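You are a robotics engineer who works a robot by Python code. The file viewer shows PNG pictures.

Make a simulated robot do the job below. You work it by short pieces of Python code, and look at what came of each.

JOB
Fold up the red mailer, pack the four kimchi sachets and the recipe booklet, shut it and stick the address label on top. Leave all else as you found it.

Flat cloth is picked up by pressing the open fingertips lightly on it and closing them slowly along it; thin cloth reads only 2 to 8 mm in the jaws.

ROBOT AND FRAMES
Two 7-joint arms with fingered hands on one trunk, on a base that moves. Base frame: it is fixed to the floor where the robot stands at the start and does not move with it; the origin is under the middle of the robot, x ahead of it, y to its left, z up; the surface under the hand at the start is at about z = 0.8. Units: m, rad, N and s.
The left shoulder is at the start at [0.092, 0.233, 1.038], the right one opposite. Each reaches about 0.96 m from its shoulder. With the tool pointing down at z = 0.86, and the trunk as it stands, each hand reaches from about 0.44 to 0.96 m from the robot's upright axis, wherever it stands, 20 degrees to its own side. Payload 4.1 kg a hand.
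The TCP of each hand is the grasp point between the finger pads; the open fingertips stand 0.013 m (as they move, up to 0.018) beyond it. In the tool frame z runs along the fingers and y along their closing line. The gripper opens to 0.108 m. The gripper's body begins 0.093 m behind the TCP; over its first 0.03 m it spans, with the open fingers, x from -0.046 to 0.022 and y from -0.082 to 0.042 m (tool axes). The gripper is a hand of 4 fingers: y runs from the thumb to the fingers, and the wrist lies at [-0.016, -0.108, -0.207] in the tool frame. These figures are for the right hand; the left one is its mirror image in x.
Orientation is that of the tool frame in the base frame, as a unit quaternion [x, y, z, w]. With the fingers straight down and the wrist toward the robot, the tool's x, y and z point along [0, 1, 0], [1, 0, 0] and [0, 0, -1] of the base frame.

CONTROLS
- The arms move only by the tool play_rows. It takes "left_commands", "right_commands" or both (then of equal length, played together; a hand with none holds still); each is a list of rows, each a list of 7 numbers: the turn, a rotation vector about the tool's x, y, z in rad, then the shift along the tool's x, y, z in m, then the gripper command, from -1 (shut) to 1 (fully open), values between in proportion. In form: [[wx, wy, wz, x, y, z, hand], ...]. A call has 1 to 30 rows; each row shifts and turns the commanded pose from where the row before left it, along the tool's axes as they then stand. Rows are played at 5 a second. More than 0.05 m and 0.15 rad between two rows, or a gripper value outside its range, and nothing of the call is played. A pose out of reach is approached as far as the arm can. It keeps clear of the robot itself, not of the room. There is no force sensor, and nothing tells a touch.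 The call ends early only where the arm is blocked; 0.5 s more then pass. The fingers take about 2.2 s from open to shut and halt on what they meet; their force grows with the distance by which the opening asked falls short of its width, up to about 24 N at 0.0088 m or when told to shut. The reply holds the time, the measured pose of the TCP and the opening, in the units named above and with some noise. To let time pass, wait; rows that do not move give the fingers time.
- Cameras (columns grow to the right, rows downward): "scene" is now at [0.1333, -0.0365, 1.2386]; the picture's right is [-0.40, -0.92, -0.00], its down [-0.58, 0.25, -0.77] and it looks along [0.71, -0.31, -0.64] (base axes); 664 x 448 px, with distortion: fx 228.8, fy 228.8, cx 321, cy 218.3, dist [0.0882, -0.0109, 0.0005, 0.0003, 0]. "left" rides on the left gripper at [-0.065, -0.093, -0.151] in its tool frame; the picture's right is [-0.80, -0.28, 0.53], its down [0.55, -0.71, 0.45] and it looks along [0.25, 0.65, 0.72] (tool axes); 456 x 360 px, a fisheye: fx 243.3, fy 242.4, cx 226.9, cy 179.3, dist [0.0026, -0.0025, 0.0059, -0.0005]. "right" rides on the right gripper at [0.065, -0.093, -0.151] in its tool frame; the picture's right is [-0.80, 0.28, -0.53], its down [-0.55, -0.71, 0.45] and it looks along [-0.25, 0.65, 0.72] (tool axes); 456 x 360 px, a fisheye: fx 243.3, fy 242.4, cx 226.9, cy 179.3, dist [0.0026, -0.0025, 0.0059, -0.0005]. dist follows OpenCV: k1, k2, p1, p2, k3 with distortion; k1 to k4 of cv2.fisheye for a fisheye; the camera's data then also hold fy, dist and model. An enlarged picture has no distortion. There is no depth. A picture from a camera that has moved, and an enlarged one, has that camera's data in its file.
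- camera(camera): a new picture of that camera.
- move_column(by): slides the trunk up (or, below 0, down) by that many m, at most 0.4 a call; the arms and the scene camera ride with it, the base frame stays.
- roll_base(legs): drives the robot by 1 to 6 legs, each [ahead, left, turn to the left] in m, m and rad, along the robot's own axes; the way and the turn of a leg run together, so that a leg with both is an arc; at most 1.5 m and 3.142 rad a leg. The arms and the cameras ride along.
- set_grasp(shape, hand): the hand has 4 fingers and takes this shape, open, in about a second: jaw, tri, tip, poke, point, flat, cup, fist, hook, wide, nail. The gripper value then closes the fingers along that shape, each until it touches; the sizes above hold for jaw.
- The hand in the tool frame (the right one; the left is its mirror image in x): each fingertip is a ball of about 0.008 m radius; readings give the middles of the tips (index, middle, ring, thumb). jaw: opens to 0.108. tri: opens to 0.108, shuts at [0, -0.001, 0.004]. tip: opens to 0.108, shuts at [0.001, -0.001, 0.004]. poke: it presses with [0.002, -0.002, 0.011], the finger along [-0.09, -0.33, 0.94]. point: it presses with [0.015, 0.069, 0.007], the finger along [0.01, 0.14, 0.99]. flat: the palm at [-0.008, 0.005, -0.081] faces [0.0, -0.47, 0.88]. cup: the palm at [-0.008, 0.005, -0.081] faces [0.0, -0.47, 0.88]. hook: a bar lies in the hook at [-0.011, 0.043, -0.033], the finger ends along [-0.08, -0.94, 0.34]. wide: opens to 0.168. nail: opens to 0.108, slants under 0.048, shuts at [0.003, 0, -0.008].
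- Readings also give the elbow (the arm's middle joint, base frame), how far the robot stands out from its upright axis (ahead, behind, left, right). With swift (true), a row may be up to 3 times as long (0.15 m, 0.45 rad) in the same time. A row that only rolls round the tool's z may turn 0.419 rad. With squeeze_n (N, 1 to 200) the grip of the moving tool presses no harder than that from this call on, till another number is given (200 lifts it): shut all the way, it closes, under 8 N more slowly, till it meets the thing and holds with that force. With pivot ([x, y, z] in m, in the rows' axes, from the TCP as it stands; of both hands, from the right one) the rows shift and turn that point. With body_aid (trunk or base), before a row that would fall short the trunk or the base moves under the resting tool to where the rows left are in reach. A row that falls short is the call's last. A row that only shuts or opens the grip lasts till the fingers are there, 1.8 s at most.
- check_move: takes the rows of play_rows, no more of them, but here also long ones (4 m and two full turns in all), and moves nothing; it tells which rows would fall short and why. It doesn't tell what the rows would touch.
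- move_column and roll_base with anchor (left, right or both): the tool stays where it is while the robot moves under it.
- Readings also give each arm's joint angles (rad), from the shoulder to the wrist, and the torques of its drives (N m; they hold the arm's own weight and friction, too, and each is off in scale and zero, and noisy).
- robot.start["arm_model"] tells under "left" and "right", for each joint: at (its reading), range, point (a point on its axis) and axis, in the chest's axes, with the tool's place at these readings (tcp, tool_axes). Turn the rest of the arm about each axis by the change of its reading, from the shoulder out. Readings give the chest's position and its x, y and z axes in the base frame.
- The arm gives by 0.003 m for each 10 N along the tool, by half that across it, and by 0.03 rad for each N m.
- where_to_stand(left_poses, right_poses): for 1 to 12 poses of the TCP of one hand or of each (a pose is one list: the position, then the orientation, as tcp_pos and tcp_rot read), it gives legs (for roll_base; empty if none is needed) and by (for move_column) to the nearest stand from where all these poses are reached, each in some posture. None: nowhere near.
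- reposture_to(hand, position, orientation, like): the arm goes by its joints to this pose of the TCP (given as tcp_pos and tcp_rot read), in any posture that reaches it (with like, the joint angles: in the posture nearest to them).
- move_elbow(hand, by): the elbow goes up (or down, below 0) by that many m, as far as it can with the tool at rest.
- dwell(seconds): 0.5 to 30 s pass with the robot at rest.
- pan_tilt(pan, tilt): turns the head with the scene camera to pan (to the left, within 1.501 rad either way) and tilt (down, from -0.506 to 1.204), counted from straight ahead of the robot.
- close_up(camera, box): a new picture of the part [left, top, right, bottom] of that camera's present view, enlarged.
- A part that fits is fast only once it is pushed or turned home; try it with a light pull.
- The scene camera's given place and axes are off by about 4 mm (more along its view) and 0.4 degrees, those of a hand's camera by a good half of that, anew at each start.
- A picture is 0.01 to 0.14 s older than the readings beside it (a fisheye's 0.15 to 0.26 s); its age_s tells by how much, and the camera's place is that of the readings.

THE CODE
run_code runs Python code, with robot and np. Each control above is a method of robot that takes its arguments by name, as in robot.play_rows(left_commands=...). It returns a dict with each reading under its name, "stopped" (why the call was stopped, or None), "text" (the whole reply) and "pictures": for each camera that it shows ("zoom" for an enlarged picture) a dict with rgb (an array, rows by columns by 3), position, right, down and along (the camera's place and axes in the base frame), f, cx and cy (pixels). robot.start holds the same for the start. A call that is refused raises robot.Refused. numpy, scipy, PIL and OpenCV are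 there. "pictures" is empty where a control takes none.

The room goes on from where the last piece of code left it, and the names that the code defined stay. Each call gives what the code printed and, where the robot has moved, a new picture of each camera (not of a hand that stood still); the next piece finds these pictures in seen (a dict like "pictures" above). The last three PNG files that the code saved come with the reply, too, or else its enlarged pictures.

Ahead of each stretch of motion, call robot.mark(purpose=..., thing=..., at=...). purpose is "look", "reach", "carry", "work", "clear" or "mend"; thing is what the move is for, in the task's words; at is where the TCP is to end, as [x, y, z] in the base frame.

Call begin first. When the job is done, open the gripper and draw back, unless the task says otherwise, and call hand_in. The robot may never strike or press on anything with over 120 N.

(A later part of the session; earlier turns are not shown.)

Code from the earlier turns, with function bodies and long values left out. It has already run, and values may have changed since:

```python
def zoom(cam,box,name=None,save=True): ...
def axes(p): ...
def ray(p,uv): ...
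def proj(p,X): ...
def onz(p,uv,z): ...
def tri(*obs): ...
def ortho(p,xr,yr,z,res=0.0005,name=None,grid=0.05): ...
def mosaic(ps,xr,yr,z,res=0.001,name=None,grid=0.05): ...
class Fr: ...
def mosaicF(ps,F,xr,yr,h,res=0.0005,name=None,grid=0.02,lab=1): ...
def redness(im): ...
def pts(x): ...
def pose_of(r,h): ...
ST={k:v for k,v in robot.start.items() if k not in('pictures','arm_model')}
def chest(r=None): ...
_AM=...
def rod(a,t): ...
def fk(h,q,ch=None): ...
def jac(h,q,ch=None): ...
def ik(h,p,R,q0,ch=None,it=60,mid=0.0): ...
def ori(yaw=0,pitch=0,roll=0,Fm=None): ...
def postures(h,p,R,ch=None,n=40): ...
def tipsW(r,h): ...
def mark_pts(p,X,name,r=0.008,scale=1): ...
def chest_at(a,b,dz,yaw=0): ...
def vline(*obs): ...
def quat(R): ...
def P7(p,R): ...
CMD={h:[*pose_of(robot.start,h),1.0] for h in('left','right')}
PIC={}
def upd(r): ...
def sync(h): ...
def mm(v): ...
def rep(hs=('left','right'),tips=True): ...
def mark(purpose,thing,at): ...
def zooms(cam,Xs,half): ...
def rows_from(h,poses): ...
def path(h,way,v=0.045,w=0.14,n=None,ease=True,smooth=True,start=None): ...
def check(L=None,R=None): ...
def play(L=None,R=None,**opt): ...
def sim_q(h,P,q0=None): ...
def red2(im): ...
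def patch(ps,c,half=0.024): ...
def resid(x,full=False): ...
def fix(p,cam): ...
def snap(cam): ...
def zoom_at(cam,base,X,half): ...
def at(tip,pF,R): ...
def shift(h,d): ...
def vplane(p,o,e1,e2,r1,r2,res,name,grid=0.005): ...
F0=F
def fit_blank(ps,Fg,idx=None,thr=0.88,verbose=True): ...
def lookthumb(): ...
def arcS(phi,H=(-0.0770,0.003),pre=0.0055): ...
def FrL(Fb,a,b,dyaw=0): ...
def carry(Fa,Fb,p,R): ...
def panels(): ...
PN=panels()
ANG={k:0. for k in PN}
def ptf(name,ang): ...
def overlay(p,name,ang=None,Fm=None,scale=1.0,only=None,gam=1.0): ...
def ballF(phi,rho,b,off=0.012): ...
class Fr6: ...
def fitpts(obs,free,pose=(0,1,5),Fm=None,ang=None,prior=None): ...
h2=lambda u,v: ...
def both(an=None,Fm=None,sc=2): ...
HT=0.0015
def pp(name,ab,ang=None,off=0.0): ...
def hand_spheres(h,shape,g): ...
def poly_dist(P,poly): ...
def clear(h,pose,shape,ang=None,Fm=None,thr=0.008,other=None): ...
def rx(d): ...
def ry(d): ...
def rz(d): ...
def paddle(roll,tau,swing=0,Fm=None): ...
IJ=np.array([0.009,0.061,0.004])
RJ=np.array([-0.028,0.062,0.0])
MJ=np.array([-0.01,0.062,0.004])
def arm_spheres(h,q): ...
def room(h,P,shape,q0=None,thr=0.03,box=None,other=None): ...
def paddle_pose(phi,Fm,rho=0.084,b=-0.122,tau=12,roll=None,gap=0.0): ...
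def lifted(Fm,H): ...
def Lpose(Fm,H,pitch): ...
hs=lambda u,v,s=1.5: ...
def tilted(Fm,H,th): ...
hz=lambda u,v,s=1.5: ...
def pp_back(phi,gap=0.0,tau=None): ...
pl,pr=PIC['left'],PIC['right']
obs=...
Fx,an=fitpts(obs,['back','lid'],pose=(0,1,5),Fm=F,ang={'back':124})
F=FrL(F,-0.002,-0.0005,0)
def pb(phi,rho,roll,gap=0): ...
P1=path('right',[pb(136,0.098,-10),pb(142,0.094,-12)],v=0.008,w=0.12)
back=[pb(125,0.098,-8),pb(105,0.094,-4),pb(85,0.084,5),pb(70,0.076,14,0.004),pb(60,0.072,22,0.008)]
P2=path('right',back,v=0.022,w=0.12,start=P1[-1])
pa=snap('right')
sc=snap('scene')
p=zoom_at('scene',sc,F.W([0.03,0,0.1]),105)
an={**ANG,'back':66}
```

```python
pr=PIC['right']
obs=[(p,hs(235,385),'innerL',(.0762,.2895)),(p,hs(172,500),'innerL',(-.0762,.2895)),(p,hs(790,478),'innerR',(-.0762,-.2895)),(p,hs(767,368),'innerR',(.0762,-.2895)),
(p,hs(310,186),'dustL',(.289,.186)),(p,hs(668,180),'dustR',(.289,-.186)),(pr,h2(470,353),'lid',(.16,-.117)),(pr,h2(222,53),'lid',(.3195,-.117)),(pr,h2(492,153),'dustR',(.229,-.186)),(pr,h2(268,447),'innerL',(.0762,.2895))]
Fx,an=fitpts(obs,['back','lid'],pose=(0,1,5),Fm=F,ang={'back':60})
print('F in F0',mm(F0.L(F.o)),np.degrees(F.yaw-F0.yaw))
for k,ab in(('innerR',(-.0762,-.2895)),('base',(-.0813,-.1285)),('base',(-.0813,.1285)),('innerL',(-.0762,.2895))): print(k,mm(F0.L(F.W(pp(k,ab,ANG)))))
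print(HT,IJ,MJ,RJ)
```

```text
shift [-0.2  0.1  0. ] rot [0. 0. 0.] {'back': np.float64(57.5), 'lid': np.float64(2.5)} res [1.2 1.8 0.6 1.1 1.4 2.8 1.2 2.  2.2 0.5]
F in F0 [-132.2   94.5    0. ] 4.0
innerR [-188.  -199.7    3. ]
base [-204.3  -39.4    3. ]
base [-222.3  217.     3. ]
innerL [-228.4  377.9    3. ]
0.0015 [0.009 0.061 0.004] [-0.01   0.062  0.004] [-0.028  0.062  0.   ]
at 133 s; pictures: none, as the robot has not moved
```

```python
ANG.update(back=57.5,lid=2.5)
sync('right')
MX=np.array([-1,1,1])
def tipsJ(h,g):
    "index, middle, ring, thumb tips of the jaw shape in the tool frame"
    u=(g+1)/2; T=np.array([[.009,.008,.004],[-.01,.008,.004],[-.028,.008,0],[.001,-.009,.003]])*(1-u)+np.array([[.009,.061,.004],[-.01,.062,.004],[-.028,.062,0],[-.007,-.061,.002]])*u
    return T*(MX if h=='left' else 1)
def ear_pt(name,eps,ln,rho,off,ang=None):
    "point at ln from the ear's hinge, rho up the wall, off behind the ear's mid plane"
    sa=1 if name[3]=='B' else -1; sb=1 if name[4]=='L' else -1
    return pp(name,(sa*(0.0813+rho),sb*(0.1255+ln)),{**(ang or {}),name:eps},-0.0015-off)
def pose_tip(h,k,X,R,g,Fm): 
    T=tipsJ(h,g); t=T[k] if np.isscalar(k) else T[list(k)].mean(0)
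    return (Fm.W(X)-R@t,R,g)
def wall_pts(sig,psi,hf,rt):
    "finger and thumb centres (s inward from the side crease, h)"
    sg,ps=np.radians(sig),np.radians(psi); d=lambda t:np.array([-np.cos(t),np.sin(t)]); n=lambda t:np.array([-np.sin(t),-np.cos(t)])
    o=np.array([0,HT]); f=o+hf*d(sg)+0.0095*n(sg); c=o+0.0785*d(sg)+0.0065*d(sg+ps/2)
    return f,c+rt*d(sg+ps)+0.0100*n(sg+ps)
def roll_pose(h,sig,psi,hf,rt,Fm,a=-0.012,dyaw=0,roll=0,g=None,push=0):
    sb=-1 if h=='right' else 1
    f,t=wall_pts(sig,psi,hf,rt); v=f-t; D=np.linalg.norm(v); pitch=np.degrees(np.arctan2(v[1],-v[0])); pitch=pitch-360 if pitch>90 else pitch
    gg=np.clip((D-0.017)/0.105*2-1,-1,1); R=ori(sb*(90+dyaw),pitch,roll*sb,Fm)
    X=np.array([a,sb*(0.1285-f[0]),f[1]])
    po=pose_tip(h,(0,1),X,R,gg,Fm); return (po[0]-np.array([0,0,push]),R,gg if g is None else g)
Fh=FrL(F0,-0.232,0.090,-7)
print(mm(F0.L(Fh.W([-.0762,-.2895,0]))),mm(F0.L(Fh.W([-.0813,-.1285,0]))))
an0={'back':57.5,'front':74,'earFR':80,'earBR':80}
LH=(Fh.W([0.0,0.035,0.014]),ori(-45,18,0,Fh),-1)
print('left hold',clear('left',LH,'jaw',an0,Fh,0.01),clear('left',LH,'jaw',{**an0,'back':88,'front':88},Fh,0.01))
for q,e in postures('left',LH[0],LH[1]): print('  ',q.round(2),F0.L(e).round(2))
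PR=[]
for psi,hf,rt in((0,.04,.052),(30,.04,.05),(60,.038,.048),(90,.036,.046),(120,.035,.045),(150,.035,.044),(180,.035,.044)):
    po=roll_pose('right',90,psi,hf,rt,Fh); PR.append(po); a_={**an0,'sideR':90,'rimR':psi/2,'innerR':psi/2,'earFR':92,'earBR':92,'back':np.interp(psi,[60,150],[58,85]),'front':np.interp(psi,[60,150],[74,85])}
    print(psi,mm(Fh.L(po[0])),'g %.2f'%po[2],clear('right',po,'jaw',a_,Fh,0.004,other=(LH,'jaw')),clear('left',LH,'jaw',a_,Fh,0.01))
for q,e in postures('right',PR[0][0],PR[0][1]): print('  ',q.round(2),F0.L(e).round(2))
room('right',path('right',PR[1:],start=PR[0]),'jaw',ST['right_joint angles'],0.04)
print(_AM['right']['rg'].round(2).tolist())
```

```text
[-342.9 -188.1    0. ] [-328.4  -27.6    0. ]
left hold ['thumbtip-base -4', 'thumbtip-table -1'] ['thumbtip-base -4', 'thumbtip-table -1']
   [ 0.52  0.95 -0.7   1.73 -1.57  0.68  2.5 ] [-0.59  0.46  0.17]
   [ 1.76 -0.31  2.38  1.8  -0.73 -1.8  -2.34] [-0.36 -0.01  0.36]
   [ 0.37  0.74 -0.37  1.72 -1.75  0.96  2.46] [-0.61  0.41  0.1 ]
   [ 1.62  1.04 -2.21  1.75 -2.   -0.27 -2.68] [-0.45  0.41  0.44]
   [ 1.52  1.1  -1.99  1.81 -2.41 -0.11 -2.33] [-0.47  0.43  0.42]
   [ 1.61  1.07 -2.11  2.08  2.44  0.24 -0.87] [-0.46  0.42  0.45]
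   [ 1.06  1.19 -1.67  1.9  -0.28  0.01  1.51] [-0.53  0.48  0.32]
   [ 0.89  1.15 -1.34  1.76 -1.11  0.25  2.29] [-0.55  0.48  0.28]
   [ 1.48  1.12 -1.9   1.89 -2.83 -0.02 -1.92] [-0.47  0.44  0.42]
   [ 0.27  0.47 -0.23  2.1   1.03 -1.28 -0.39] [-0.62  0.33  0.03]
   [ 0.35  0.75 -0.48  2.11  1.09 -0.97 -0.23] [-0.62  0.41  0.1 ]
   [ 0.29  0.25  0.14  1.74 -2.1   1.48  2.25] [-0.61  0.26  0.01]
   [ 1.04  1.18 -1.61  1.83 -0.61  0.08  1.84] [-0.53  0.48  0.32]
   [ 0.49 -0.33  0.82  1.84 -2.67  1.98  1.73] [-0.54  0.06  0.04]
0 [ -11.5 -142.3   90.2] g 0.52 ['indextip-sideR 0', 'thumbtip-innerR 1'] ['thumbtip-base -4', 'thumbtip-table -1']
30 [ -11.5 -128.    89.4] g 0.53 ['indextip-sideR -0', 'thumbtip-innerR 1'] ['thumbtip-base -4', 'thumbtip-table -1']
60 [ -11.5 -116.6   81.2] g 0.45 ['indextip-sideR -0', 'thumbtip-innerR 1'] ['thumbtip-base -4', 'thumbtip-table -1']
90 [ -11.5 -110.6   69. ] g 0.26 ['indextip-sideR -0', 'thumbtip-innerR 1'] ['thumbtip-base -4', 'thumbtip-table -1']
120 [ -11.5 -110.4   56.4] g -0.04 ['indextip-sideR -0', 'thumbtip-innerR 0'] ['thumbtip-base -4', 'thumbtip-table -1']
150 [ -11.5 -116.    46.4] g -0.41 ['indextip-sideR -0', 'thumbtip-innerR -0'] ['thumbtip-base -4', 'thumbtip-table -1']
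180 [ -11.5 -125.3   40.3] g -0.83 ['thumbtip-earFR 1', 'ringtip-sideR -0', 'thumbtip-innerR -0'] ['thumbtip-base -4', 'thumbtip-table -1']
   [ 0.22  0.18 -0.02  1.97 -2.1   1.63 -0.84] [-0.54 -0.37 -0.  ]
   [ 0.96  1.11 -1.5   2.31  0.65 -0.37 -2.67] [-0.37 -0.58  0.29]
   [ 0.37  0.67 -0.46  1.96 -1.83  1.1  -0.6 ] [-0.47 -0.52  0.08]
   [ 1.55  1.02 -1.95  2.02 -2.3   0.    0.62] [-0.31 -0.49  0.43]
   [ 0.19  0.17 -0.23  2.31  0.94 -1.66  2.65] [-0.55 -0.37 -0.01]
   [ 1.16  1.12 -1.79  2.23  0.18 -0.2  -2.18] [-0.35 -0.56  0.33]
   [ 0.83  1.05 -1.18  1.97 -1.58  0.48 -0.48] [-0.38 -0.57  0.25]
   [ 0.2  -0.17 -0.02  2.29  0.77 -1.96  2.42] [-0.58 -0.24 -0.01]
   [ 0.29  0.58 -0.5   2.33  1.04 -1.24  2.88] [-0.5  -0.49  0.05]
   [ 0.72  1.04 -1.17  2.33  0.9  -0.58 -2.97] [-0.4  -0.58  0.23]
   [ 1.77  0.9  -2.22  2.29  2.53  0.36  2.18] [-0.3  -0.44  0.48]
right rows 13 ik err 0.0002 q [ 2.29 -0.21 -2.5   1.56  2.79 -1.05  2.87] {'table': (0.024, 'mid', 0)}
[[-1.15, 2.97], [-0.4, 2.57], [-2.57, 2.57], [0.03, 2.51], [-2.86, 2.86], [-2.01, 2.01], [-3.0, 3.0]]
at 133 s; pictures: none, as the robot has not moved
```

```python
def earB_way(Fm,back,verbose=False,LHp=None):
    way=[]
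    for eps,ln,off,sw in((0,.052,.02,0),(20,.052,.0095,0),(50,.052,.0095,-5),(80,.052,.0095,-12),(110,.052,.0095,-20),(135,.054,.0095,-25),(155,.056,.0095,-28)):
        R=paddle(90-back-8,18,sw,Fm); X=ear_pt('earBR',eps,ln,0.044,off,{'back':back}); po=pose_tip('right',1,X,R,1.0,Fm); way.append(po)
        if verbose: print('B',eps,mm(X),clear('right',po,'jaw',{'back':back,'earBR':eps},Fm,0.005,other=LHp))
    return way
def earF_way(Fm,front,back,verbose=False,LHp=None):
    way=[]
    for eps,ln,off in((-16,.095,.022),(-16,.055,.022),(10,.054,.0105),(45,.052,.0105),(80,.05,.0105),(110,.05,.0105),(135,.052,.0105),(155,.056,.0105)):
        R=paddle(2,22,-12,Fm); X=ear_pt('earFR',eps,ln,0.04,off,{'front':front}); po=pose_tip('right',3,X,R,1.0,Fm); way.append(po)
        if verbose: print('F',eps,mm(X),'fing',mm(Fm.L(po[0]+R@MJ)),clear('right',po,'jaw',{'front':front,'back':back,'earFR':eps,'earBR':80},Fm,0.005,other=LHp))
    return way
LH=(Fh.W([0.0,0.04,0.014]),ori(-30,18,0,Fh),-1)
wB=earB_way(Fh,57.5,True,(LH,'jaw')); wF=earF_way(Fh,74,57.5,True,(LH,'jaw'))
def lift_pose(h,sig,r,a,dyaw,pitch,Fm,g=1.0,roll=0,gap=0.0):
    sb=-1 if h=='right' else 1; f,_=wall_pts(sig,0,r,0); sg=np.radians(sig); f=f+gap*np.array([-np.sin(sg),-np.cos(sg)])
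    return pose_tip(h,0,np.array([a,sb*(0.1285-f[0]),f[1]]),ori(sb*(90+dyaw),pitch,roll*sb,Fm),g,Fm)
wL=[]
for sig,r,a,dy,pt,gap in((0,.14,-.062,30,-88,.008),(0,.14,-.062,30,-88,0),(15,.135,-.056,26,-90,0),(30,.115,-.035,18,-94,0),(50,.085,-.01,10,-98,0),(70,.06,-.003,4,-102,0),(85,.045,-.003,0,-102,0)):
    po=lift_pose('right',sig,r,a,dy,pt,Fh,gap=gap); wL.append(po)
    c=[x for x in clear('right',po,'jaw',{**an0,'sideR':sig},Fh,0.005,other=(LH,'jaw')) if 'table' not in x]
    print('L',sig,mm(Fh.L(po[0])),c); 
P=path('right',wL[1:],start=wL[0])
q=room('right',path('right',wB+wF,v=0.03),'jaw',ST['right_joint angles'],0.03)
q=room('right',path('right',wL[:1],start=wF[-1]),'jaw',q,0.03); q=room('right',P,'jaw',q,0.03);  q=room('right',path('right',PR,start=wL[-1]),'jaw',q,0.03)
keys=[wB[0],wB[3],wB[6],wF[0],wF[4],wF[7],wF[0],wL[0],wL[3],wL[6]]+PR[::2]
r=robot.check_move(right_commands=rows_from('right',keys)); print(r['text'])
```

```text
B 0 [ 121.8 -177.5   27.9] []
B 20 [  97.5 -177.6   43.4] ['indextip-earBR -5']
B 50 [  76.5 -166.2   56.7] ['indextip-earBR -6']
B 80 [  63.1 -143.9   65.2] ['indextip-earBR -6']
B 110 [  61.  -116.6   66.6] ['indextip-earBR -4']
B 135 [ 67.1 -94.   62.7] ['indextip-earBR -2']
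B 155 [ 77.7 -78.8  56. ] ['indextip-earBR 0']
F -16 [-137.8 -210.8   26.9] fing [ -16.5 -195.8   13. ] ['ringtip-sideR -6', 'ringtip-rimR -8', 'ringtip-innerR -10', 'ringtip-table -10']
F -16 [-127.2 -172.3   29.9] fing [  -5.9 -157.3   16.1] ['thumb-earFR -9', 'ringtip-sideR -9', 'ring-rimR 4', 'ringtip-table -7']
F 10 [ -93.3 -180.5   39.7] fing [  28.1 -165.5   25.8] ['thumb-earFR -12', 'ringtip-sideR -0', 'ringtip-table 3']
F 45 [ -64.1 -169.7   48. ] fing [  57.2 -154.7   34.2] ['thumbtip-earFR 0', 'indextip-earBR 4']
F 80 [ -46.7 -144.5   53. ] fing [  74.6 -129.5   39.2] ['thumbtip-earFR 0', 'indextip-earBR -10']
F 110 [ -43.7 -118.3   53.9] fing [  77.6 -103.3   40. ] ['thumbtip-earFR 0', 'index-earBR -10']
F 135 [-49.8 -96.2  52.1] fing [ 71.5 -81.2  38.3] ['thumbtip-earFR 0', 'mid-earBR -11']
F 155 [-60.4 -79.2  49.1] fing [ 60.9 -64.2  35.2] ['thumbtip-earFR 0', 'index-earBR -11']
L 0 [ -70.7 -265.6   45.1] ['index-innerR 1']
L 0 [ -70.7 -265.6   53.1] ['index-innerR -6']
L 15 [ -65.8 -261.    88.3] ['midtip-innerR -2']
L 30 [ -46.1 -237.9  111.3] ['ringtip-innerR -4']
L 50 [ -21.  -201.1  120.4] ['midtip-sideR -1', 'midtip-rimR -3', 'midtip-innerR -2']
L 70 [ -13.1 -173.9  113.5] ['midtip-sideR -1']
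L 85 [ -12.  -158.5  104.3] ['midtip-earFR -5', 'indextip-sideR 0']
right rows 26 ik err 0.1277 q [ 1.76  0.43 -2.35  2.16  2.74  1.24  0.78] {'table': (-0.006, 'ring', 17), 'disp': (0.029, 'wrist', 1)}
right rows 14 ik err 0.0390 q [ 1.3   1.12 -2.04  2.48  2.83  0.81  1.75] {'table': (-0.01, 'ring', 6)}
right rows 6 ik err 0.0488 q [ 1.34  1.14 -1.77  2.27  2.57  0.16  1.88] {'table': (0.019, 'index', 0)}
right rows 14 ik err 0.0001 q [ 2.29 -0.21 -2.5   1.56  2.79 -1.05  2.87] {'table': (0.023, 'mid', 0)}
right hand would fall short: row 3, 4, 8, 9, 13, 14 (row 3: joint 3, 5 at its end (1 is at the shoulder); short by 0.059 m and 0.192 rad; another posture of the arm reaches the last pose; with body_aid the robot looks for a place from which the rows are in reach)
right fingertips at the last pose, as now bent (base frame): [[0.416, -0.123, 0.835], [0.398, -0.119, 0.835], [0.381, -0.115, 0.839], [0.433, -0.001, 0.835]]
at 133 s; pictures: scene
```

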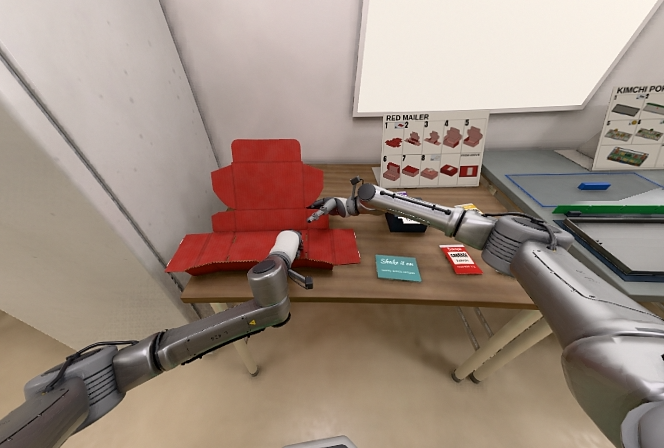

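```python
print({k:v for k,v in ST.items() if 'chest' in k})
def roll_poseB(h,sig,psi,hf,rt,Fm,a=0.0,dyaw=0,roll=0,g=None,push=0,pmax=62):
    "thumb on the outer wall, fingers on the inner wall"
    sb=-1 if h=='right' else 1
    t,f=wall_pts(sig,psi,hf,rt); v=f-t; D=np.linalg.norm(v); pitch=min(pmax,np.degrees(np.arctan2(v[1],v[0])))
    gg=np.clip((D-0.017)/0.105*2-1,-1,1); gg=gg if g is None else g; R=ori(-sb*(90-dyaw),pitch,-roll*sb,Fm)
    po=pose_tip(h,(0,1),np.array([a,sb*(0.1285-f[0]),f[1]]),R,gg,Fm); return (po[0]-np.array([0,0,push]),R,gg)
PB=[roll_poseB('right',90,psi,hf,rt,Fh) for psi,hf,rt in((0,.04,.052),(30,.04,.05),(60,.038,.048),(90,.036,.046),(120,.035,.045),(150,.035,.044),(180,.035,.044))]
for nm,po in(('A end',PR[-1]),('A 135',roll_pose('right',90,130,.035,.044,Fh)),('B start',PB[0]),('B end',PB[-1])):
    for dx in (0,0.12):
        print(nm,dx)
        for q,e in sorted(postures('right',po[0]+[dx,0,0],po[1],n=25),key=lambda x:x[1][2])[:7]: print('    ',q.round(2),(e-[dx,0,0]).round(2))
```

```text
{'chest position': [-0.0895, -0.057, 1.1571], 'chest axes': [[1.0, 0.001, -0.0021], [-0.001, 1.0, 0.0004], [0.0021, -0.0004, 1.0]]}
A end 0
     [ 1.47  0.32 -1.49  1.72  1.7  -1.98 -2.73] [ 0.38 -0.28  1.13]
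     [ 1.89  0.19 -2.16  1.32 -1.02  1.47 -0.14] [ 0.36 -0.19  1.26]
     [ 2.25 -0.13 -2.42  1.59  2.65 -1.08  2.97] [ 0.27 -0.06  1.33]
A end 0.12
     [ 1.76  0.1  -2.2   0.76 -1.05  1.65 -0.51] [ 0.25 -0.17  1.2 ]
     [ 1.87  0.06 -2.17  1.15  2.18 -1.51  2.97] [ 0.23 -0.15  1.24]
A 135 0
     [ 1.13  0.43 -1.    1.61 -1.95  1.97 -0.04] [ 0.35 -0.36  1.04]
     [ 1.36  0.55 -1.37  2.02  1.49 -1.68 -2.72] [ 0.37 -0.37  1.13]
     [ 1.44  0.54 -1.44  1.6  -1.62  1.59  0.04] [ 0.38 -0.36  1.15]
     [ 1.94  0.44 -2.14  1.62 -1.09  1.   -0.09] [ 0.36 -0.28  1.31]
A 135 0.12
     [ 1.2   0.34 -0.89  1.17 -2.12  1.93 -0.41] [ 0.24 -0.32  1.05]
     [ 1.45  0.44 -1.4   1.14 -1.64  1.61 -0.32] [ 0.26 -0.32  1.14]
     [ 1.64  0.44 -1.77  1.15 -1.32  1.38 -0.34] [ 0.26 -0.3   1.21]
     [ 1.84  0.38 -2.17  1.18 -0.95  1.14 -0.44] [ 0.25 -0.26  1.27]
B start 0
     [ 0.14 -0.08  0.21  2.09  1.56 -1.45 -0.95] [ 0.06 -0.27  0.78]
     [ 0.12  0.32 -0.09  2.08  1.78 -1.   -0.99] [ 0.06 -0.41  0.8 ]
     [ 0.2   0.57 -0.48  1.74 -0.81  0.75  1.49] [ 0.09 -0.48  0.84]
     [ 0.24  0.7  -0.39  2.06  2.16 -0.6  -1.22] [ 0.1  -0.53  0.87]
     [ 0.73  1.07 -1.38  2.06  0.83  0.54  0.12] [ 0.19 -0.59  1.03]
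     [ 0.9   1.08 -1.34  1.79 -2.52 -0.65 -2.58] [ 0.23 -0.58  1.07]
     [ 1.14  1.06 -1.71  1.74 -2.22 -0.83 -2.8 ] [ 0.27 -0.56  1.12]
B start 0.12
     [ 0.43 -0.    0.27  1.69  1.56 -1.41 -1.07] [ 0.05 -0.29  0.82]
     [ 0.43  0.32 -0.22  1.29 -1.03  1.06  1.57] [ 0.06 -0.39  0.84]
     [ 0.46  0.53 -0.3   1.66  2.15 -0.83 -1.26] [ 0.06 -0.46  0.87]
     [ 0.49  0.53 -0.56  1.35 -0.62  0.84  1.37] [ 0.07 -0.46  0.88]
     [ 0.94  0.92 -1.49  1.64  0.74  0.72  0.41] [ 0.14 -0.54  1.04]
     [ 0.94  0.91 -1.18  1.43 -2.83 -0.73 -2.18] [ 0.15 -0.53  1.05]
     [ 1.24  0.89 -1.72  1.34 -2.31 -0.95 -2.51] [ 0.19 -0.5   1.12]
B end 0
     [ 0.63  0.42 -0.65  2.1   0.95 -1.53 -0.09] [ 0.23 -0.41  0.89]
     [ 0.9   0.73 -1.04  2.12  1.07 -1.11  0.15] [ 0.29 -0.48  1.  ]
     [ 1.    0.75 -1.04  1.74 -1.77  1.    2.9 ] [ 0.3  -0.48  1.04]
     [ 1.78  0.75 -2.28  1.98  0.13 -0.08  1.53] [ 0.35 -0.41  1.28]
     [ 2.04  0.51 -2.35  1.79 -2.36 -0.11 -1.92] [ 0.35 -0.3   1.35]
     [ 2.09  0.43 -2.49  1.74 -1.99 -0.26 -2.24] [ 0.34 -0.27  1.36]
     [ 2.09  0.47 -2.4   2.06  2.5   0.23 -0.47] [ 0.34 -0.28  1.36]
B end 0.12
     [ 0.82  0.37 -0.6   1.67  1.06 -1.43 -0.32] [ 0.17 -0.37  0.94]
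     [ 1.02  0.61 -0.98  1.7   1.29 -1.09 -0.17] [ 0.2  -0.43  1.02]
     [ 1.26  0.69 -1.36  1.29 -1.3   0.8   2.5 ] [ 0.23 -0.43  1.1 ]
     [ 1.46  0.71 -1.76  1.33 -0.92  0.57  2.35] [ 0.24 -0.42  1.17]
     [ 1.72  0.65 -2.25  1.48 -0.05  0.3   1.74] [ 0.25 -0.38  1.25]
     [ 1.79  0.63 -2.06  1.67  2.18 -0.24 -0.39] [ 0.24 -0.36  1.27]
     [ 2.    0.35 -2.5   1.35 -2.52 -0.44 -1.66] [ 0.24 -0.24  1.32]
at 133 s; pictures: none, as the robot has not moved
```

```python
def earB_way(Fm,back,verbose=False,LHp=None):
    way=[]
    for eps,ln,off,sw,ro in((0,.052,.02,0,24),(20,.052,.012,0,22),(50,.052,.014,-3,18),(80,.052,.014,-6,14),(110,.052,.012,-10,12),(135,.054,.011,-13,12),(155,.056,.0095,-15,12)):
        R=paddle(ro,18,sw,Fm); X=ear_pt('earBR',eps,ln,0.044,off,{'back':back}); po=pose_tip('right',1,X,R,1.0,Fm); way.append(po)
        if verbose: print('B',eps,mm(X),clear('right',po,'jaw',{'back':back,'earBR':eps},Fm,0.005,other=LHp))
    return way
def earF_way(Fm,front,back,verbose=False,LHp=None):
    way=[]
    for eps,ln,off,sw in((-16,.10,.026,-25),(-16,.064,.026,-25),(10,.064,.012,-25),(45,.056,.0105,-22),(80,.05,.0105,-18),(110,.05,.0105,-15),(135,.052,.0105,-15),(155,.056,.0105,-15)):
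        R=paddle(-5,20,sw,Fm); X=ear_pt('earFR',eps,ln,0.046,off,{'front':front}); po=pose_tip('right',3,X,R,1.0,Fm); way.append(po)
        if verbose: print('F',eps,mm(X),'fing',mm(Fm.L(po[0]+R@MJ)),clear('right',po,'jaw',{'front':front,'back':back,'earFR':eps,'earBR':80},Fm,0.005,other=LHp))
    return way
def liftB(Fm,verbose=False,LHp=None,an0=an0):
    way=[]
    for sig,r,a,ro,ta,sw,gap in((0,.145,-.064,0,14,-30,.012),(0,.145,-.064,0,14,-30,.003),(15,.143,-.063,-3,16,-29,0),(32,.141,-.05,-18,20,-26,0),(50,.139,-.03,-42,24,-22,0),(70,.138,-.012,-68,27,-20,0),(88,.137,-.009,-88,28,-20,0)):
        f,_=wall_pts(sig,0,r,0); sg=np.radians(sig); f=f+gap*np.array([-np.sin(sg),-np.cos(sg)])
        R=paddle(ro,ta,sw,Fm); po=pose_tip('right',0,np.array([a,-(0.1285-f[0]),f[1]]),R,1.0 if sig<40 else np.interp(sig,[40,88],[1,0.65]),Fm); way.append(po)
        if verbose: print('L',sig,mm(Fm.L(po[0])),'thumb',mm(Fm.L(po[0]+R@tipsJ('right',po[2])[3])),[x for x in clear('right',po,'jaw',{**an0,'sideR':sig},Fm,0.005,other=LHp) if 'table' not in x])
    return way
wB=earB_way(Fh,57.5,True,(LH,'jaw')); wF=earF_way(Fh,74,57.5,True,(LH,'jaw')); wL=liftB(Fh,True,(LH,'jaw'))
for po,psi in zip(PB,range(0,181,30)):
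    a_={**an0,'sideR':90,'rimR':psi/2,'innerR':psi/2,'earFR':92,'earBR':92,'back':np.interp(psi,[60,150],[58,85]),'front':np.interp(psi,[60,150],[74,85])}
    print(psi,mm(Fh.L(po[0])),'g %.2f'%po[2],clear('right',po,'jaw',a_,Fh,0.004,other=(LH,'jaw')))
keys=wB[0::2]+[wB[2],wF[0],wF[2],wF[4],wF[7],wF[4]]+[wL[0]]+wL[2:]+PB[1:]
for dx,dy in((0,0),(0.1,0),(0,-0.1),(0.1,-0.08)):
    ks=[(k[0]+[dx,dy,0],k[1],k[2]) for k in keys]
    r=robot.check_move(right_commands=rows_from('right',ks)); print(dx,dy,r['text'].split('\n')[0])
```

```text
B 0 [ 121.8 -177.5   27.9] []
B 20 [  99.5 -178.5   42.1] ['indextip-earBR -3']
B 50 [  78.9 -169.6   55.2] ['indextip-earBR -3']
B 80 [  63.8 -148.3   64.8] ['indextip-earBR -2']
B 110 [  60.3 -119.    67.1] ['indextip-earBR -0']
B 135 [ 66.2 -95.1  63.3] ['midtip-earBR 2']
B 155 [ 77.7 -78.8  56. ] ['ringtip-earBR -0']
F -16 [-144.5 -214.5   31.2] fing [ -22.  -220.    41.5] []
F -16 [-135.  -179.9   34. ] fing [ -12.5 -185.4   44.2] ['thumb-earFR -1']
F 10 [ -94.7 -190.6   45.5] fing [  27.8 -196.2   55.8] ['thumbtip-earFR -4']
F 45 [ -63.1 -172.5   54.6] fing [  59.7 -172.    62.6] ['thumbtip-earFR 0']
F 80 [ -48.4 -144.5   58.8] fing [  74.3 -136.    63.9] ['thumbtip-earFR 0', 'indextip-earBR -9']
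F 110 [ -45.4 -118.3   59.7] fing [  76.8 -103.7   62.5] ['thumbtip-earFR 0', 'mid-earBR -10']
F 135 [-51.5 -96.2  57.9] fing [ 70.7 -81.6  60.8] ['thumbtip-earFR 0', 'mid-earBR -10']
F 155 [-62.1 -79.2  54.9] fing [ 60.1 -64.6  57.7] ['thumbtip-earFR 0', 'mid-earBR -6']
L 0 [-124.8 -269.2  -30.3] thumb [-184.5 -258.7  -40.2] []
L 0 [-124.8 -269.2  -21.3] thumb [-184.5 -258.7  -31.2] ['index-innerR -1']
L 15 [-123.3 -267.1   16.1] thumb [-182.8 -258.8    3.2] ['index-innerR -1']
L 32 [-105.3 -260.2   41.6] thumb [-160.6 -261.    14.9] ['indextip-innerR -0']
L 50 [ -68.  -245.7   60.4] thumb [-107.3 -260.1   18.1] ['indextip-innerR 0']
L 70 [ -24.3 -213.    81.1] thumb [ -39.4 -235.4   32.4] ['indextip-innerR 0']
L 88 [  -1.8 -170.7   94. ] thumb [   2.  -193.2   47.1] ['indextip-innerR 0']
0 [  -0.5 -164.9   97.3] g 0.52 ['indextip-innerR 1']
30 [  -0.5 -136.9   93.4] g 0.53 ['indextip-innerR 0']
60 [  -0.5 -116.8   80.8] g 0.45 ['thumbtip-sideR 1', 'indextip-innerR 0']
90 [  -0.5 -110.8   68.9] g 0.26 ['thumbtip-sideR 0', 'indextip-innerR 0']
120 [  -0.5 -110.4   56.5] g -0.04 ['thumbtip-sideR -0', 'indextip-innerR 0']
150 [  -0.5 -115.6   46.5] g -0.41 ['thumbtip-sideR -1', 'indextip-innerR 0']
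180 [  -0.5 -124.5   40.2] g -0.83 ['indextip-earFR 1', 'midtip-earBR 1', 'thumbtip-sideR -1', 'indextip-innerR 0']
0 0 right hand would fall short: row 4 (row 4: the arm would meet the other arm; short by 0.021 m and 0.035 rad; another posture of the arm reaches the last pose; with body_aid the robot looks for a place from which the rows are in reach)
0.1 0 every row is in reach
0 -0.1 every row is in reach
0.1 -0.08 every row is in reach
at 133 s; pictures: scene
```

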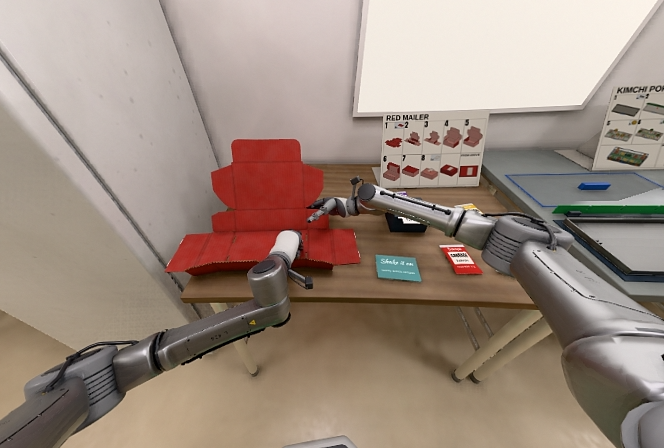

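```python
Rd_=ori(-18,14,0,F)
for a_ in (-0.03,-0.04,-0.045,-0.05,-0.055): print(a_,clear('left',(F.W([a_,-0.052,0.022]),Rd_,-1),'jaw',{},F,0.004))
d=F0.R@np.array([-1.,0,0])
c0=F.W([-0.046,-0.052,0.022]); c1=c0+d*0.108
PL=path('left',[(F.W([-0.025,-0.09,0.019]),ori(-12,26,0,F),-1),(F.W([-0.034,-0.058,0.022]),Rd_,-1),(c0,Rd_,-1),(c1,ori(-26,14,0,F),-1)],v=0.02)
print(len(PL)); check(L=PL); room('left',PL,'jaw',None,0.03)
pre=earB_way(Fh,57.5)[0]; pre=(pre[0]+Fh.R@[0.03,0,0.012],pre[1],1.0)
PRr=[tuple(CMD['right'])]*6+path('right',[pre],n=len(PL)-6)
print(mm(F.L(pre[0])),mm(F.L(CMD['right'][0]))); check(L=PL,R=PRr); room('right',PRr,'jaw',None,0.03)
# table edge check
im=mark_pts(p,[F0.W([-0.304,b,0]) for b in (0.297,0.2,0.1,0,-0.1,-0.2)]) if False else None
print([mm(F0.L(onz(p,hs(*uv),0.8005))) for uv in ((222,584),(500,587),(900,590))])
```

```text
-0.03 []
-0.04 []
-0.045 []
-0.05 ['thumb-front -0']
-0.055 ['thumb-front -5']
10
check: every row is in reach
left fingertips at the last pose, as now bent (base frame): [[0.411, -0.001, 0.819], [0.413, 0.02, 0.82], [0.423, 0.034, 0.822], [0.408, 0.01, 0.821]]
left rows 10 ik err 0.0001 q [ 0.58  0.82 -1.17  2.35  0.08 -1.19  1.08] {'table': (0.011, 'thumb', 0)}
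[ -34.4 -205.1   78.3] [  77.3 -121.2   78.7]
check: every row is in reach
left fingertips at the last pose, as now bent (base frame): [[0.411, -0.001, 0.819], [0.413, 0.02, 0.82], [0.423, 0.034, 0.822], [0.408, 0.01, 0.821]]
right fingertips at the last pose, as now bent (base frame): [[0.575, -0.153, 0.855], [0.568, -0.156, 0.838], [0.56, -0.163, 0.824], [0.46, -0.154, 0.898]]
right rows 10 ik err 0.0001 q [ 1.36  1.12 -1.88  2.01  2.13  0.28  1.2 ] {'table': (0.018, 'ring', 9)}
[array([-309.1,  292.1,    0. ]), array([-305.9,   56. ,    0. ]), array([-300.1, -280.8,    0. ])]
at 133 s; pictures: scene
```

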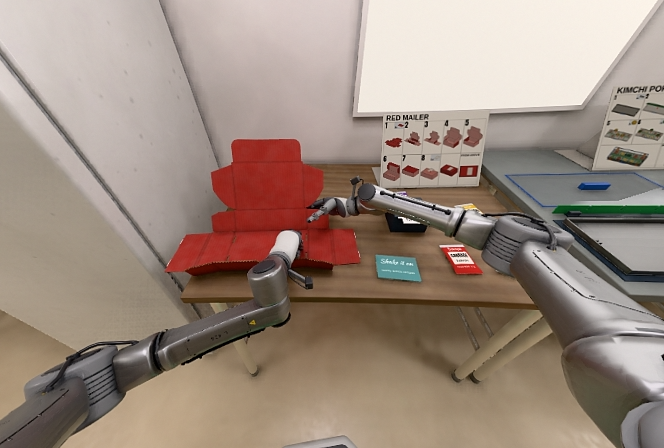

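```python
dv=F0.R@np.array([-0.108,0,0])
PL=path('left',[(F.W([-0.025,-0.09,0.019]),ori(-12,26,0,F),-1),(F.W([-0.034,-0.060,0.022]),ori(-22,15,0,F),-1),(F.W([-0.046,-0.052,0.022]),ori(-24,14,0,F),-1)],v=0.02)
PRr=path('right',[(CMD['right'][0]+F.R@[0.008,-0.03,0.002],None,1.0),(pre[0]-dv,pre[1],1.0)],n=len(PL))
print(len(PL),[clear('right',po,'jaw',{},F,0.003) for po in PRr]); room('right',PRr,'jaw',None,0.03); check(L=PL,R=PRr)
print(clear('left',PL[-1],'jaw',{},F,0.01))
```

```text
5 [[], [], [], [], []]
right rows 5 ik err 0.0001 q [ 0.95  0.98 -1.16  1.62  1.96 -0.28  1.16] {'table': (0.018, 'ring', 4), 'disp': (0.022, 'wrist', 3)}
check: every row is in reach
left fingertips at the last pose, as now bent (base frame): [[0.518, -0.016, 0.819], [0.52, 0.005, 0.82], [0.529, 0.02, 0.822], [0.515, -0.006, 0.821]]
right fingertips at the last pose, as now bent (base frame): [[0.682, -0.168, 0.856], [0.674, -0.172, 0.839], [0.667, -0.178, 0.824], [0.567, -0.17, 0.899]]
['thumbtip-base 5', 'thumb-front 5', 'thumbtip-table 8']
at 133 s; pictures: scene
```

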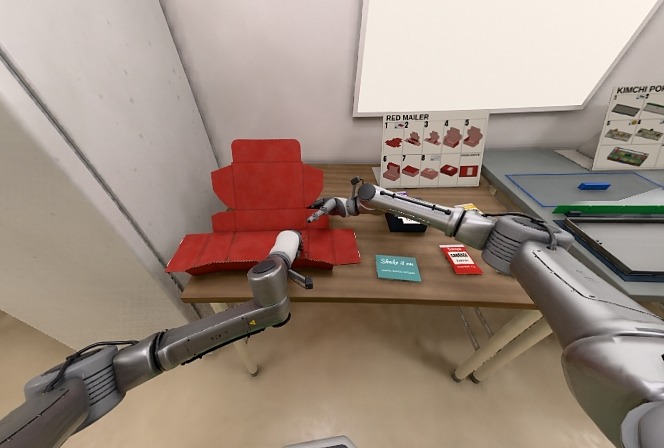

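```python
mark('reach','red mailer: front wall, to draw it to the table edge',PL[-1][0])
r=play(L=PL,R=PRr); rep(tips=False)
mark('carry','red mailer: draw it to the table edge',PL[-1][0]+dv)
r=upd(robot.roll_base(legs=[[float(dv[0]),float(dv[1]),0.0]])); print(r['text'][:700])
sync('left'); sync('right'); rep(tips=False)
sc=snap('scene'); p=zoom_at('scene',sc,Fh.W([0.03,0,0.1]),105)
overlay(p,'c',None,Fh,1.5); both(None,Fh)
```

```text
left tcp [-46.  -53.   22.2] meas-cmd [-0.  -1.   0.2] rot err [-0.003 -0.    -0.002] open 0.0000 jaw
   q [ 0.74  0.75 -1.14  2.08  0.22 -1.07  1.06] tau [17.96, 4.49, 7.84, 6.85, -1.43, 0.4, 0.21] elbow [-0.35  0.32  0.16]
right tcp [  75.  -212.2   77.2] meas-cmd [ 1.6  0.4 -1.1] rot err [ 0.001  0.004 -0.001] open 0.1049 jaw
   q [ 0.95  0.98 -1.16  1.64  1.96 -0.27  1.17] tau [22.27, 10.29, 11.67, 3.62, -0.37, 0.62, -0.24] elbow [-0.26 -0.62  0.26]
t 134.9
t: 141.6
left_tcp_pos: [0.4074, 0.0121, 0.8227]
left_tcp_rot: [0.85, 0.512, 0.063, 0.107]
left_opening: 0.0
left_shape: jaw
left_fingertips: [[-0.0105, 0.0069, 0.0053], [0.0116, -0.0043, -0.0004], [0.0269, 0.0038, -0.0007], [-0.0031, 0.0015, -0.0003]]
left_joint angles: [0.744, 0.747, -1.136, 2.084, 0.22, -1.072, 1.065]
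left_joint torques: [16.82, 4.68, 7.36, 6.84, -1.49, 0.52, 0.03]
left_elbow: [0.1338, 0.4072, 0.9618]
right_tcp_pos: [0.517, -0.155, 0.878]
right_tcp_rot: [0.64, 0.409, 0.316, -0.568]
right_opening: 0.1049
right_shape: jaw
right_fingertips: [[0.0086, 0.0602, 0.0047], [-0.0092, 0.0624, 0.0043], [-0.0269, 0.0618, -0.0005], [-0.0071, -0.0614, 0.0018]]
right_joint angles: [0.948,
left tcp [-156.5  -44.3   22.2] meas-cmd [0. 0. 0.] rot err [0. 0. 0.] open 0.0000 jaw
   q [ 0.74  0.75 -1.14  2.08  0.22 -1.07  1.06] tau [16.82, 4.68, 7.36, 6.84, -1.49, 0.52, 0.03] elbow [-0.46  0.33  0.16]
right tcp [ -34.8 -202.8   77.5] meas-cmd [0. 0. 0.] rot err [0. 0. 0.] open 0.1049 jaw
   q [ 0.95  0.98 -1.16  1.64  1.96 -0.26  1.17] tau [22.55, 10.33, 11.69, 3.61, -0.38, 0.66, -0.2] elbow [-0.37 -0.61  0.27]
t 141.6
at 142 s; pictures: scene, right, left, c.png, a.png, b.png
```

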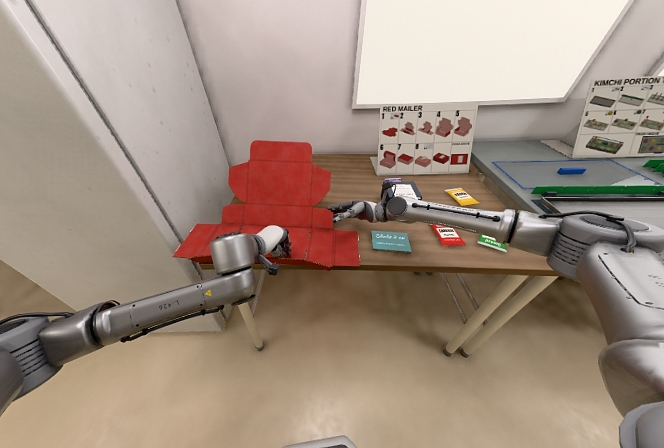

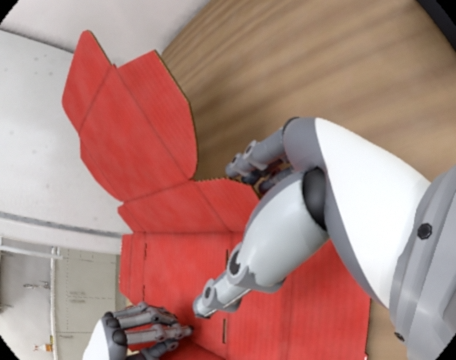

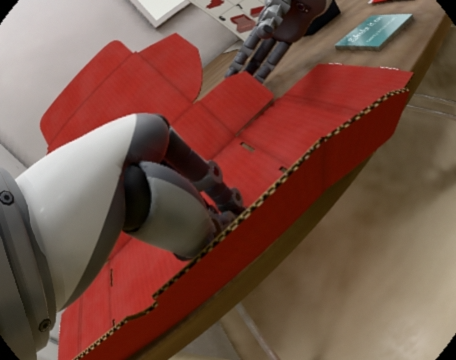

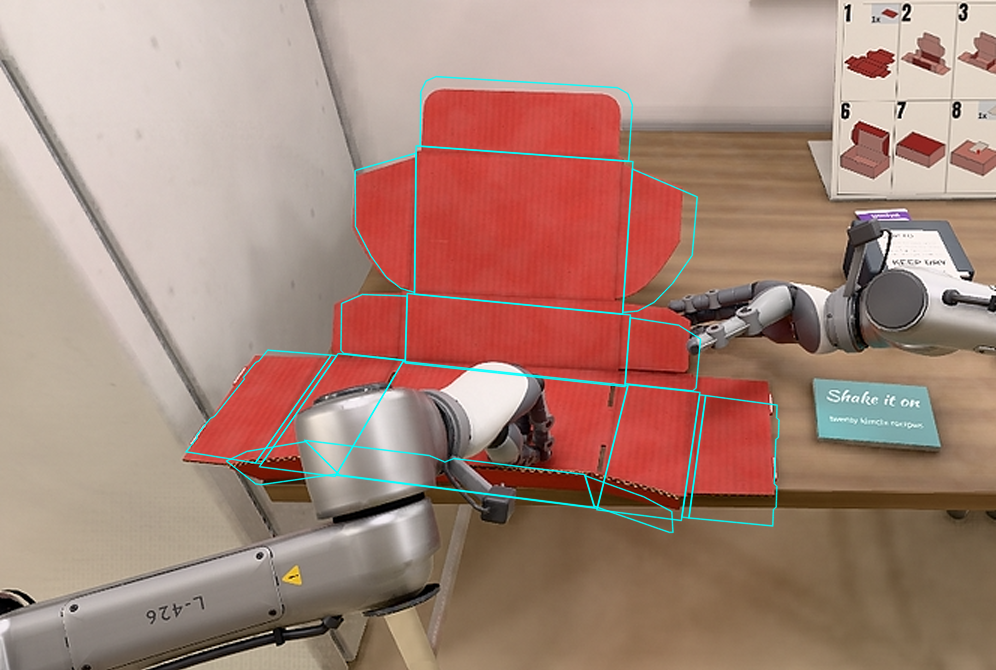

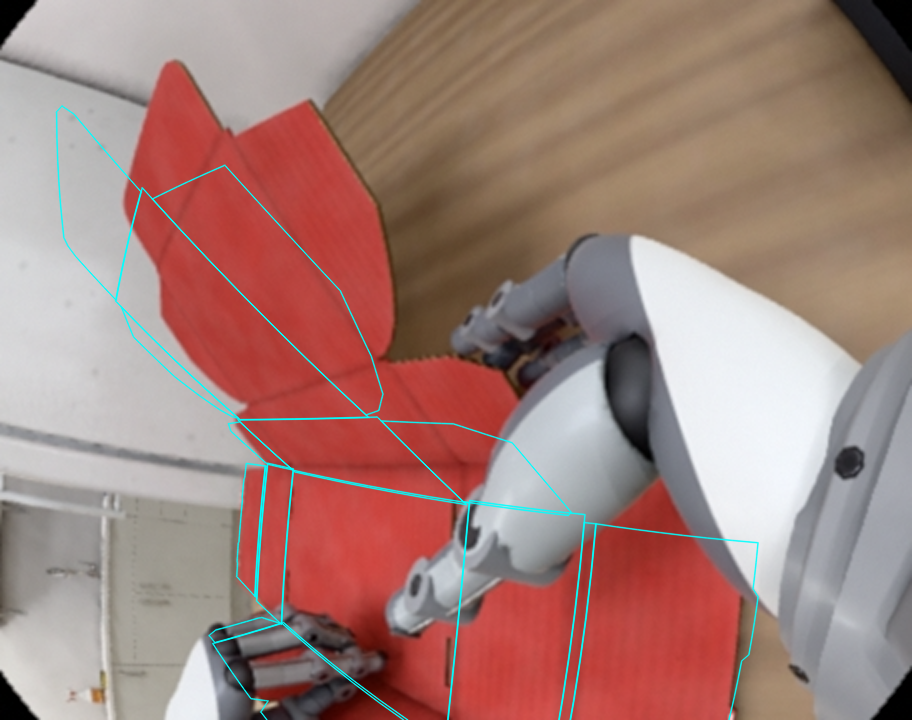

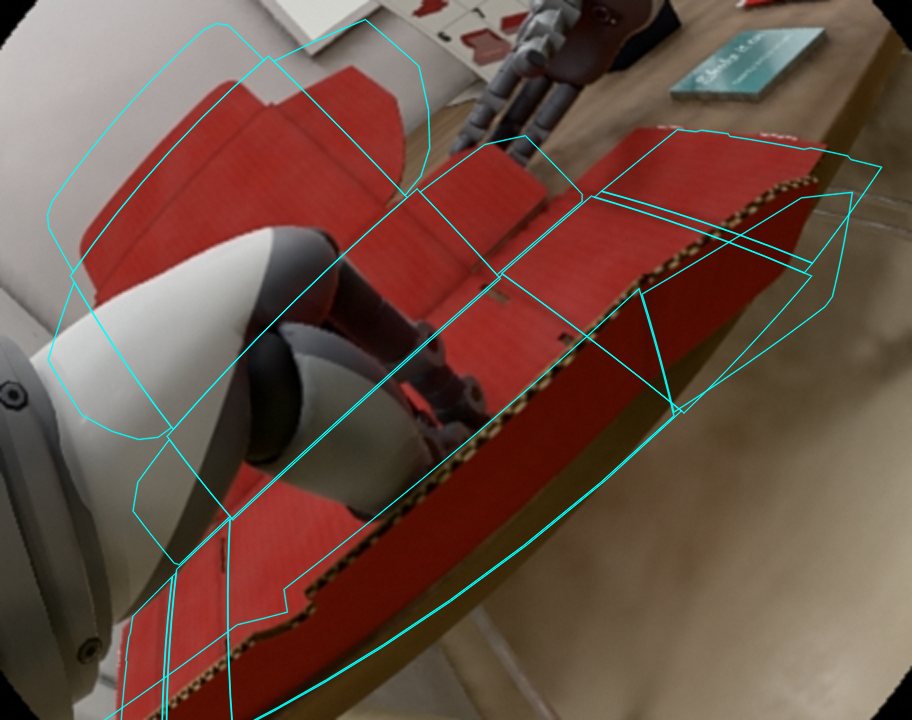

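```python
pl,pr=PIC['left'],PIC['right']
obs=[(p,hs(256,354),'innerL',(.0762,.2895)),(p,hs(183,459),'innerL',(-.0762,.2895)),(p,hs(772,495),'innerR',(-.0762,-.2895)),(p,hs(767,381),'innerR',(.0762,-.2895)),
(p,hs(356,173),'dustL',(.289,.186)),(p,hs(681,192),'dustR',(.289,-.186)),(pr,h2(382,359),'lid',(.16,-.117)),(pr,h2(229,130),'lid',(.3195,-.117)),(pr,h2(311,101),'dustR',(.289,-.186)),(pr,h2(449,661),'base',(-.043,-.122)),
(pl,h2(638,128),'innerR',(.0762,-.2895)),(pl,h2(827,145),'innerR',(-.0762,-.2895)),(pl,h2(495,292),'base',(.043,-.122)),(pl,h2(223,553),'base',(.043,.122)),(pl,h2(352,67),'dustR',(.289,-.186))]
Fx,an=fitpts(obs,['back','lid'],pose=(0,1,5),Fm=Fh)
def flat(Fx): return Fr(Fx.o[0],Fx.o[1],np.arctan2(Fx.R[1,0],Fx.R[0,0]),0.8005)
F=flat(Fx); ANG.update(back=an['back'],lid=an['lid'])
print('F in F0',mm(F0.L(F.o)),np.degrees(F.yaw-F0.yaw))
for k,ab in(('innerR',(-.0762,-.2895)),('base',(-.0813,-.1285)),('base',(-.0813,.1285)),('innerL',(-.0762,.2895))): print(k,mm(F0.L(F.W(pp(k,ab,ANG)))))
print('edge',[mm(F0.L(onz(p,hs(*uv),0.8005))) for uv in ((275,486),(800,491),(980,493))],[mm(F0.L(onz(pl,h2(*uv),0.8005))) for uv in ((826,143),(893,45),(620,425))])
rep(tips=False); overlay(pl,'b',None,F,2)
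```

```text
shift [12.5  3.6  0. ] rot [0.  0.  4.2] {'back': np.float64(43.4), 'lid': np.float64(5.5)} res [0.2 0.7 2.5 1.3 3.1 5.1 0.9 3.2 2.7 2.7 3.8 3.9 3.  3.8 4.6]
F in F0 [-219.1   92.1    0. ] -2.7676659634112926
innerR [-309.2 -193.4    3. ]
base [-306.5  -32.3    3. ]
base [-294.1  224.4    3. ]
innerL [-281.2  384.9    3. ]
edge [array([-309.8,  282.2,    0. ]), array([-301.4, -218.4,    0. ]), array([-298.9, -388.2,    0. ])] [array([-303.3, -207.1,    0. ]), array([-308.3, -355.2,    0. ]), array([-309.4,  -11. ,    0. ])]
left tcp [-63.5 -55.8  22.2] meas-cmd [0. 0. 0.] rot err [0. 0. 0.] open 0.0000 jaw
   q [ 0.74  0.75 -1.14  2.08  0.22 -1.07  1.06] tau [16.82, 4.68, 7.36, 6.84, -1.49, 0.52, 0.03] elbow [-0.41  0.28  0.16]
right tcp [  76.  -198.9   77.5] meas-cmd [0. 0. 0.] rot err [0. 0. 0.] open 0.1049 jaw
   q [ 0.95  0.98 -1.16  1.64  1.96 -0.26  1.17] tau [22.55, 10.33, 11.69, 3.61, -0.38, 0.66, -0.2] elbow [-0.21 -0.64  0.27]
t 141.6
at 142 s; pictures: b.png
```

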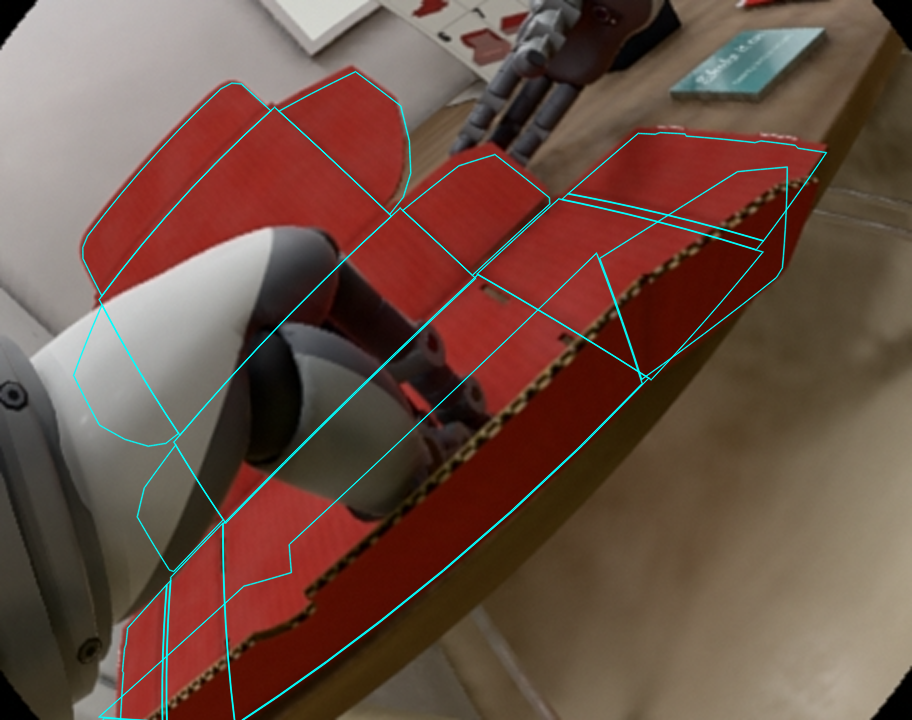

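```python
obs=[(pl,h2(815,182),'earFR',(-.1415,-.2025)),(pl,h2(632,283),'front',(-.1595,-.1255)),(pl,h2(312,596),'front',(-.1595,-.011)),(p,hs(590,472),'front',(-.1595,-.1255)),(p,hs(683,497),'earFR',(-.1415,-.2025))]
_,an_=fitpts(obs,['front','earFR'],pose=(),Fm=F,ang={'front':62})
def dists(h,pose,shape,ang,Fm,skip=()):
    p_,R,g=pose; C,r,tag=hand_spheres(h,shape,g); X=Fm.L(p_+C@R.T); out={}
    for k,(par,o,ax,poly) in PN.items():
        Rk,t=ptf(k,{**ANG,**ang}); Y=(X-t)@Rk; d=np.hypot(poly_dist(Y[:,:2],poly),Y[:,2]-0.0015)-r-0.0015
        d=np.where([(tg,k) in skip or tg in skip for tg in tag],1,d); i=d.argmin(); out[k]=(d[i],tag[i])
    return out
def hold_pose(ro,ta,sw,g,Fm,back=89,bi=-0.108,th=0.0115):
    R=paddle(ro,ta,sw,Fm); T=tipsJ('right',g)@(Fm.R.T@R).T
    n=np.array([-np.sin(np.radians(back)),0,np.cos(np.radians(back))])
    p_=np.array([0,bi-T[0,1],th-T[3,2]]); d=((p_+T[:3]-[0.0813,0,HT])@n).max(); p_[0]+=(d+0.0095)/-n[0]
    return (Fm.W(p_),R,g),p_+T
res=[]
for ro in (-12,-18,-24,-30):
 for ta in (20,26,32,38,44):
  for sw in (-20,-30,-40,-50):
   for g in (1.0,0.7):
    po,T=hold_pose(ro,ta,sw,g,F)
    e=next((e for e in range(0,90,10) if dists('right',po,'jaw',{'back':89,'lid':0,'earBR':e,'front':74},F)['earBR'][0]>-0.001),99)
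    d=dists('right',po,'jaw',{'back':89,'lid':0,'earBR':e,'front':74},F,skip=(('thumbtip','base'),))
    res.append((ro,ta,sw,g,mm(T[3]),mm(T[0]),e,{k:(round(d[k][0]*1000),d[k][1]) for k in('dustR','earFR','front','sideR','back')}))
ok=[r_ for r_ in res if r_[7]['dustR'][0]>=-1 and r_[7]['earFR'][0]>3 and r_[7]['sideR'][0]>3 and r_[7]['back'][0]>-2 and r_[6]<60 and r_[4][1]>-95]
for r_ in sorted(ok,key=lambda x:-x[4][1])[:25]: print(r_)
```

```text
shift [0. 0. 0.] rot [0. 0. 0.] {'front': np.float64(62.4), 'earFR': np.float64(-10.1)} res [1.8 2.3 1.5 1.4 2.5]
at 142 s; pictures: none, as the robot has not moved
```

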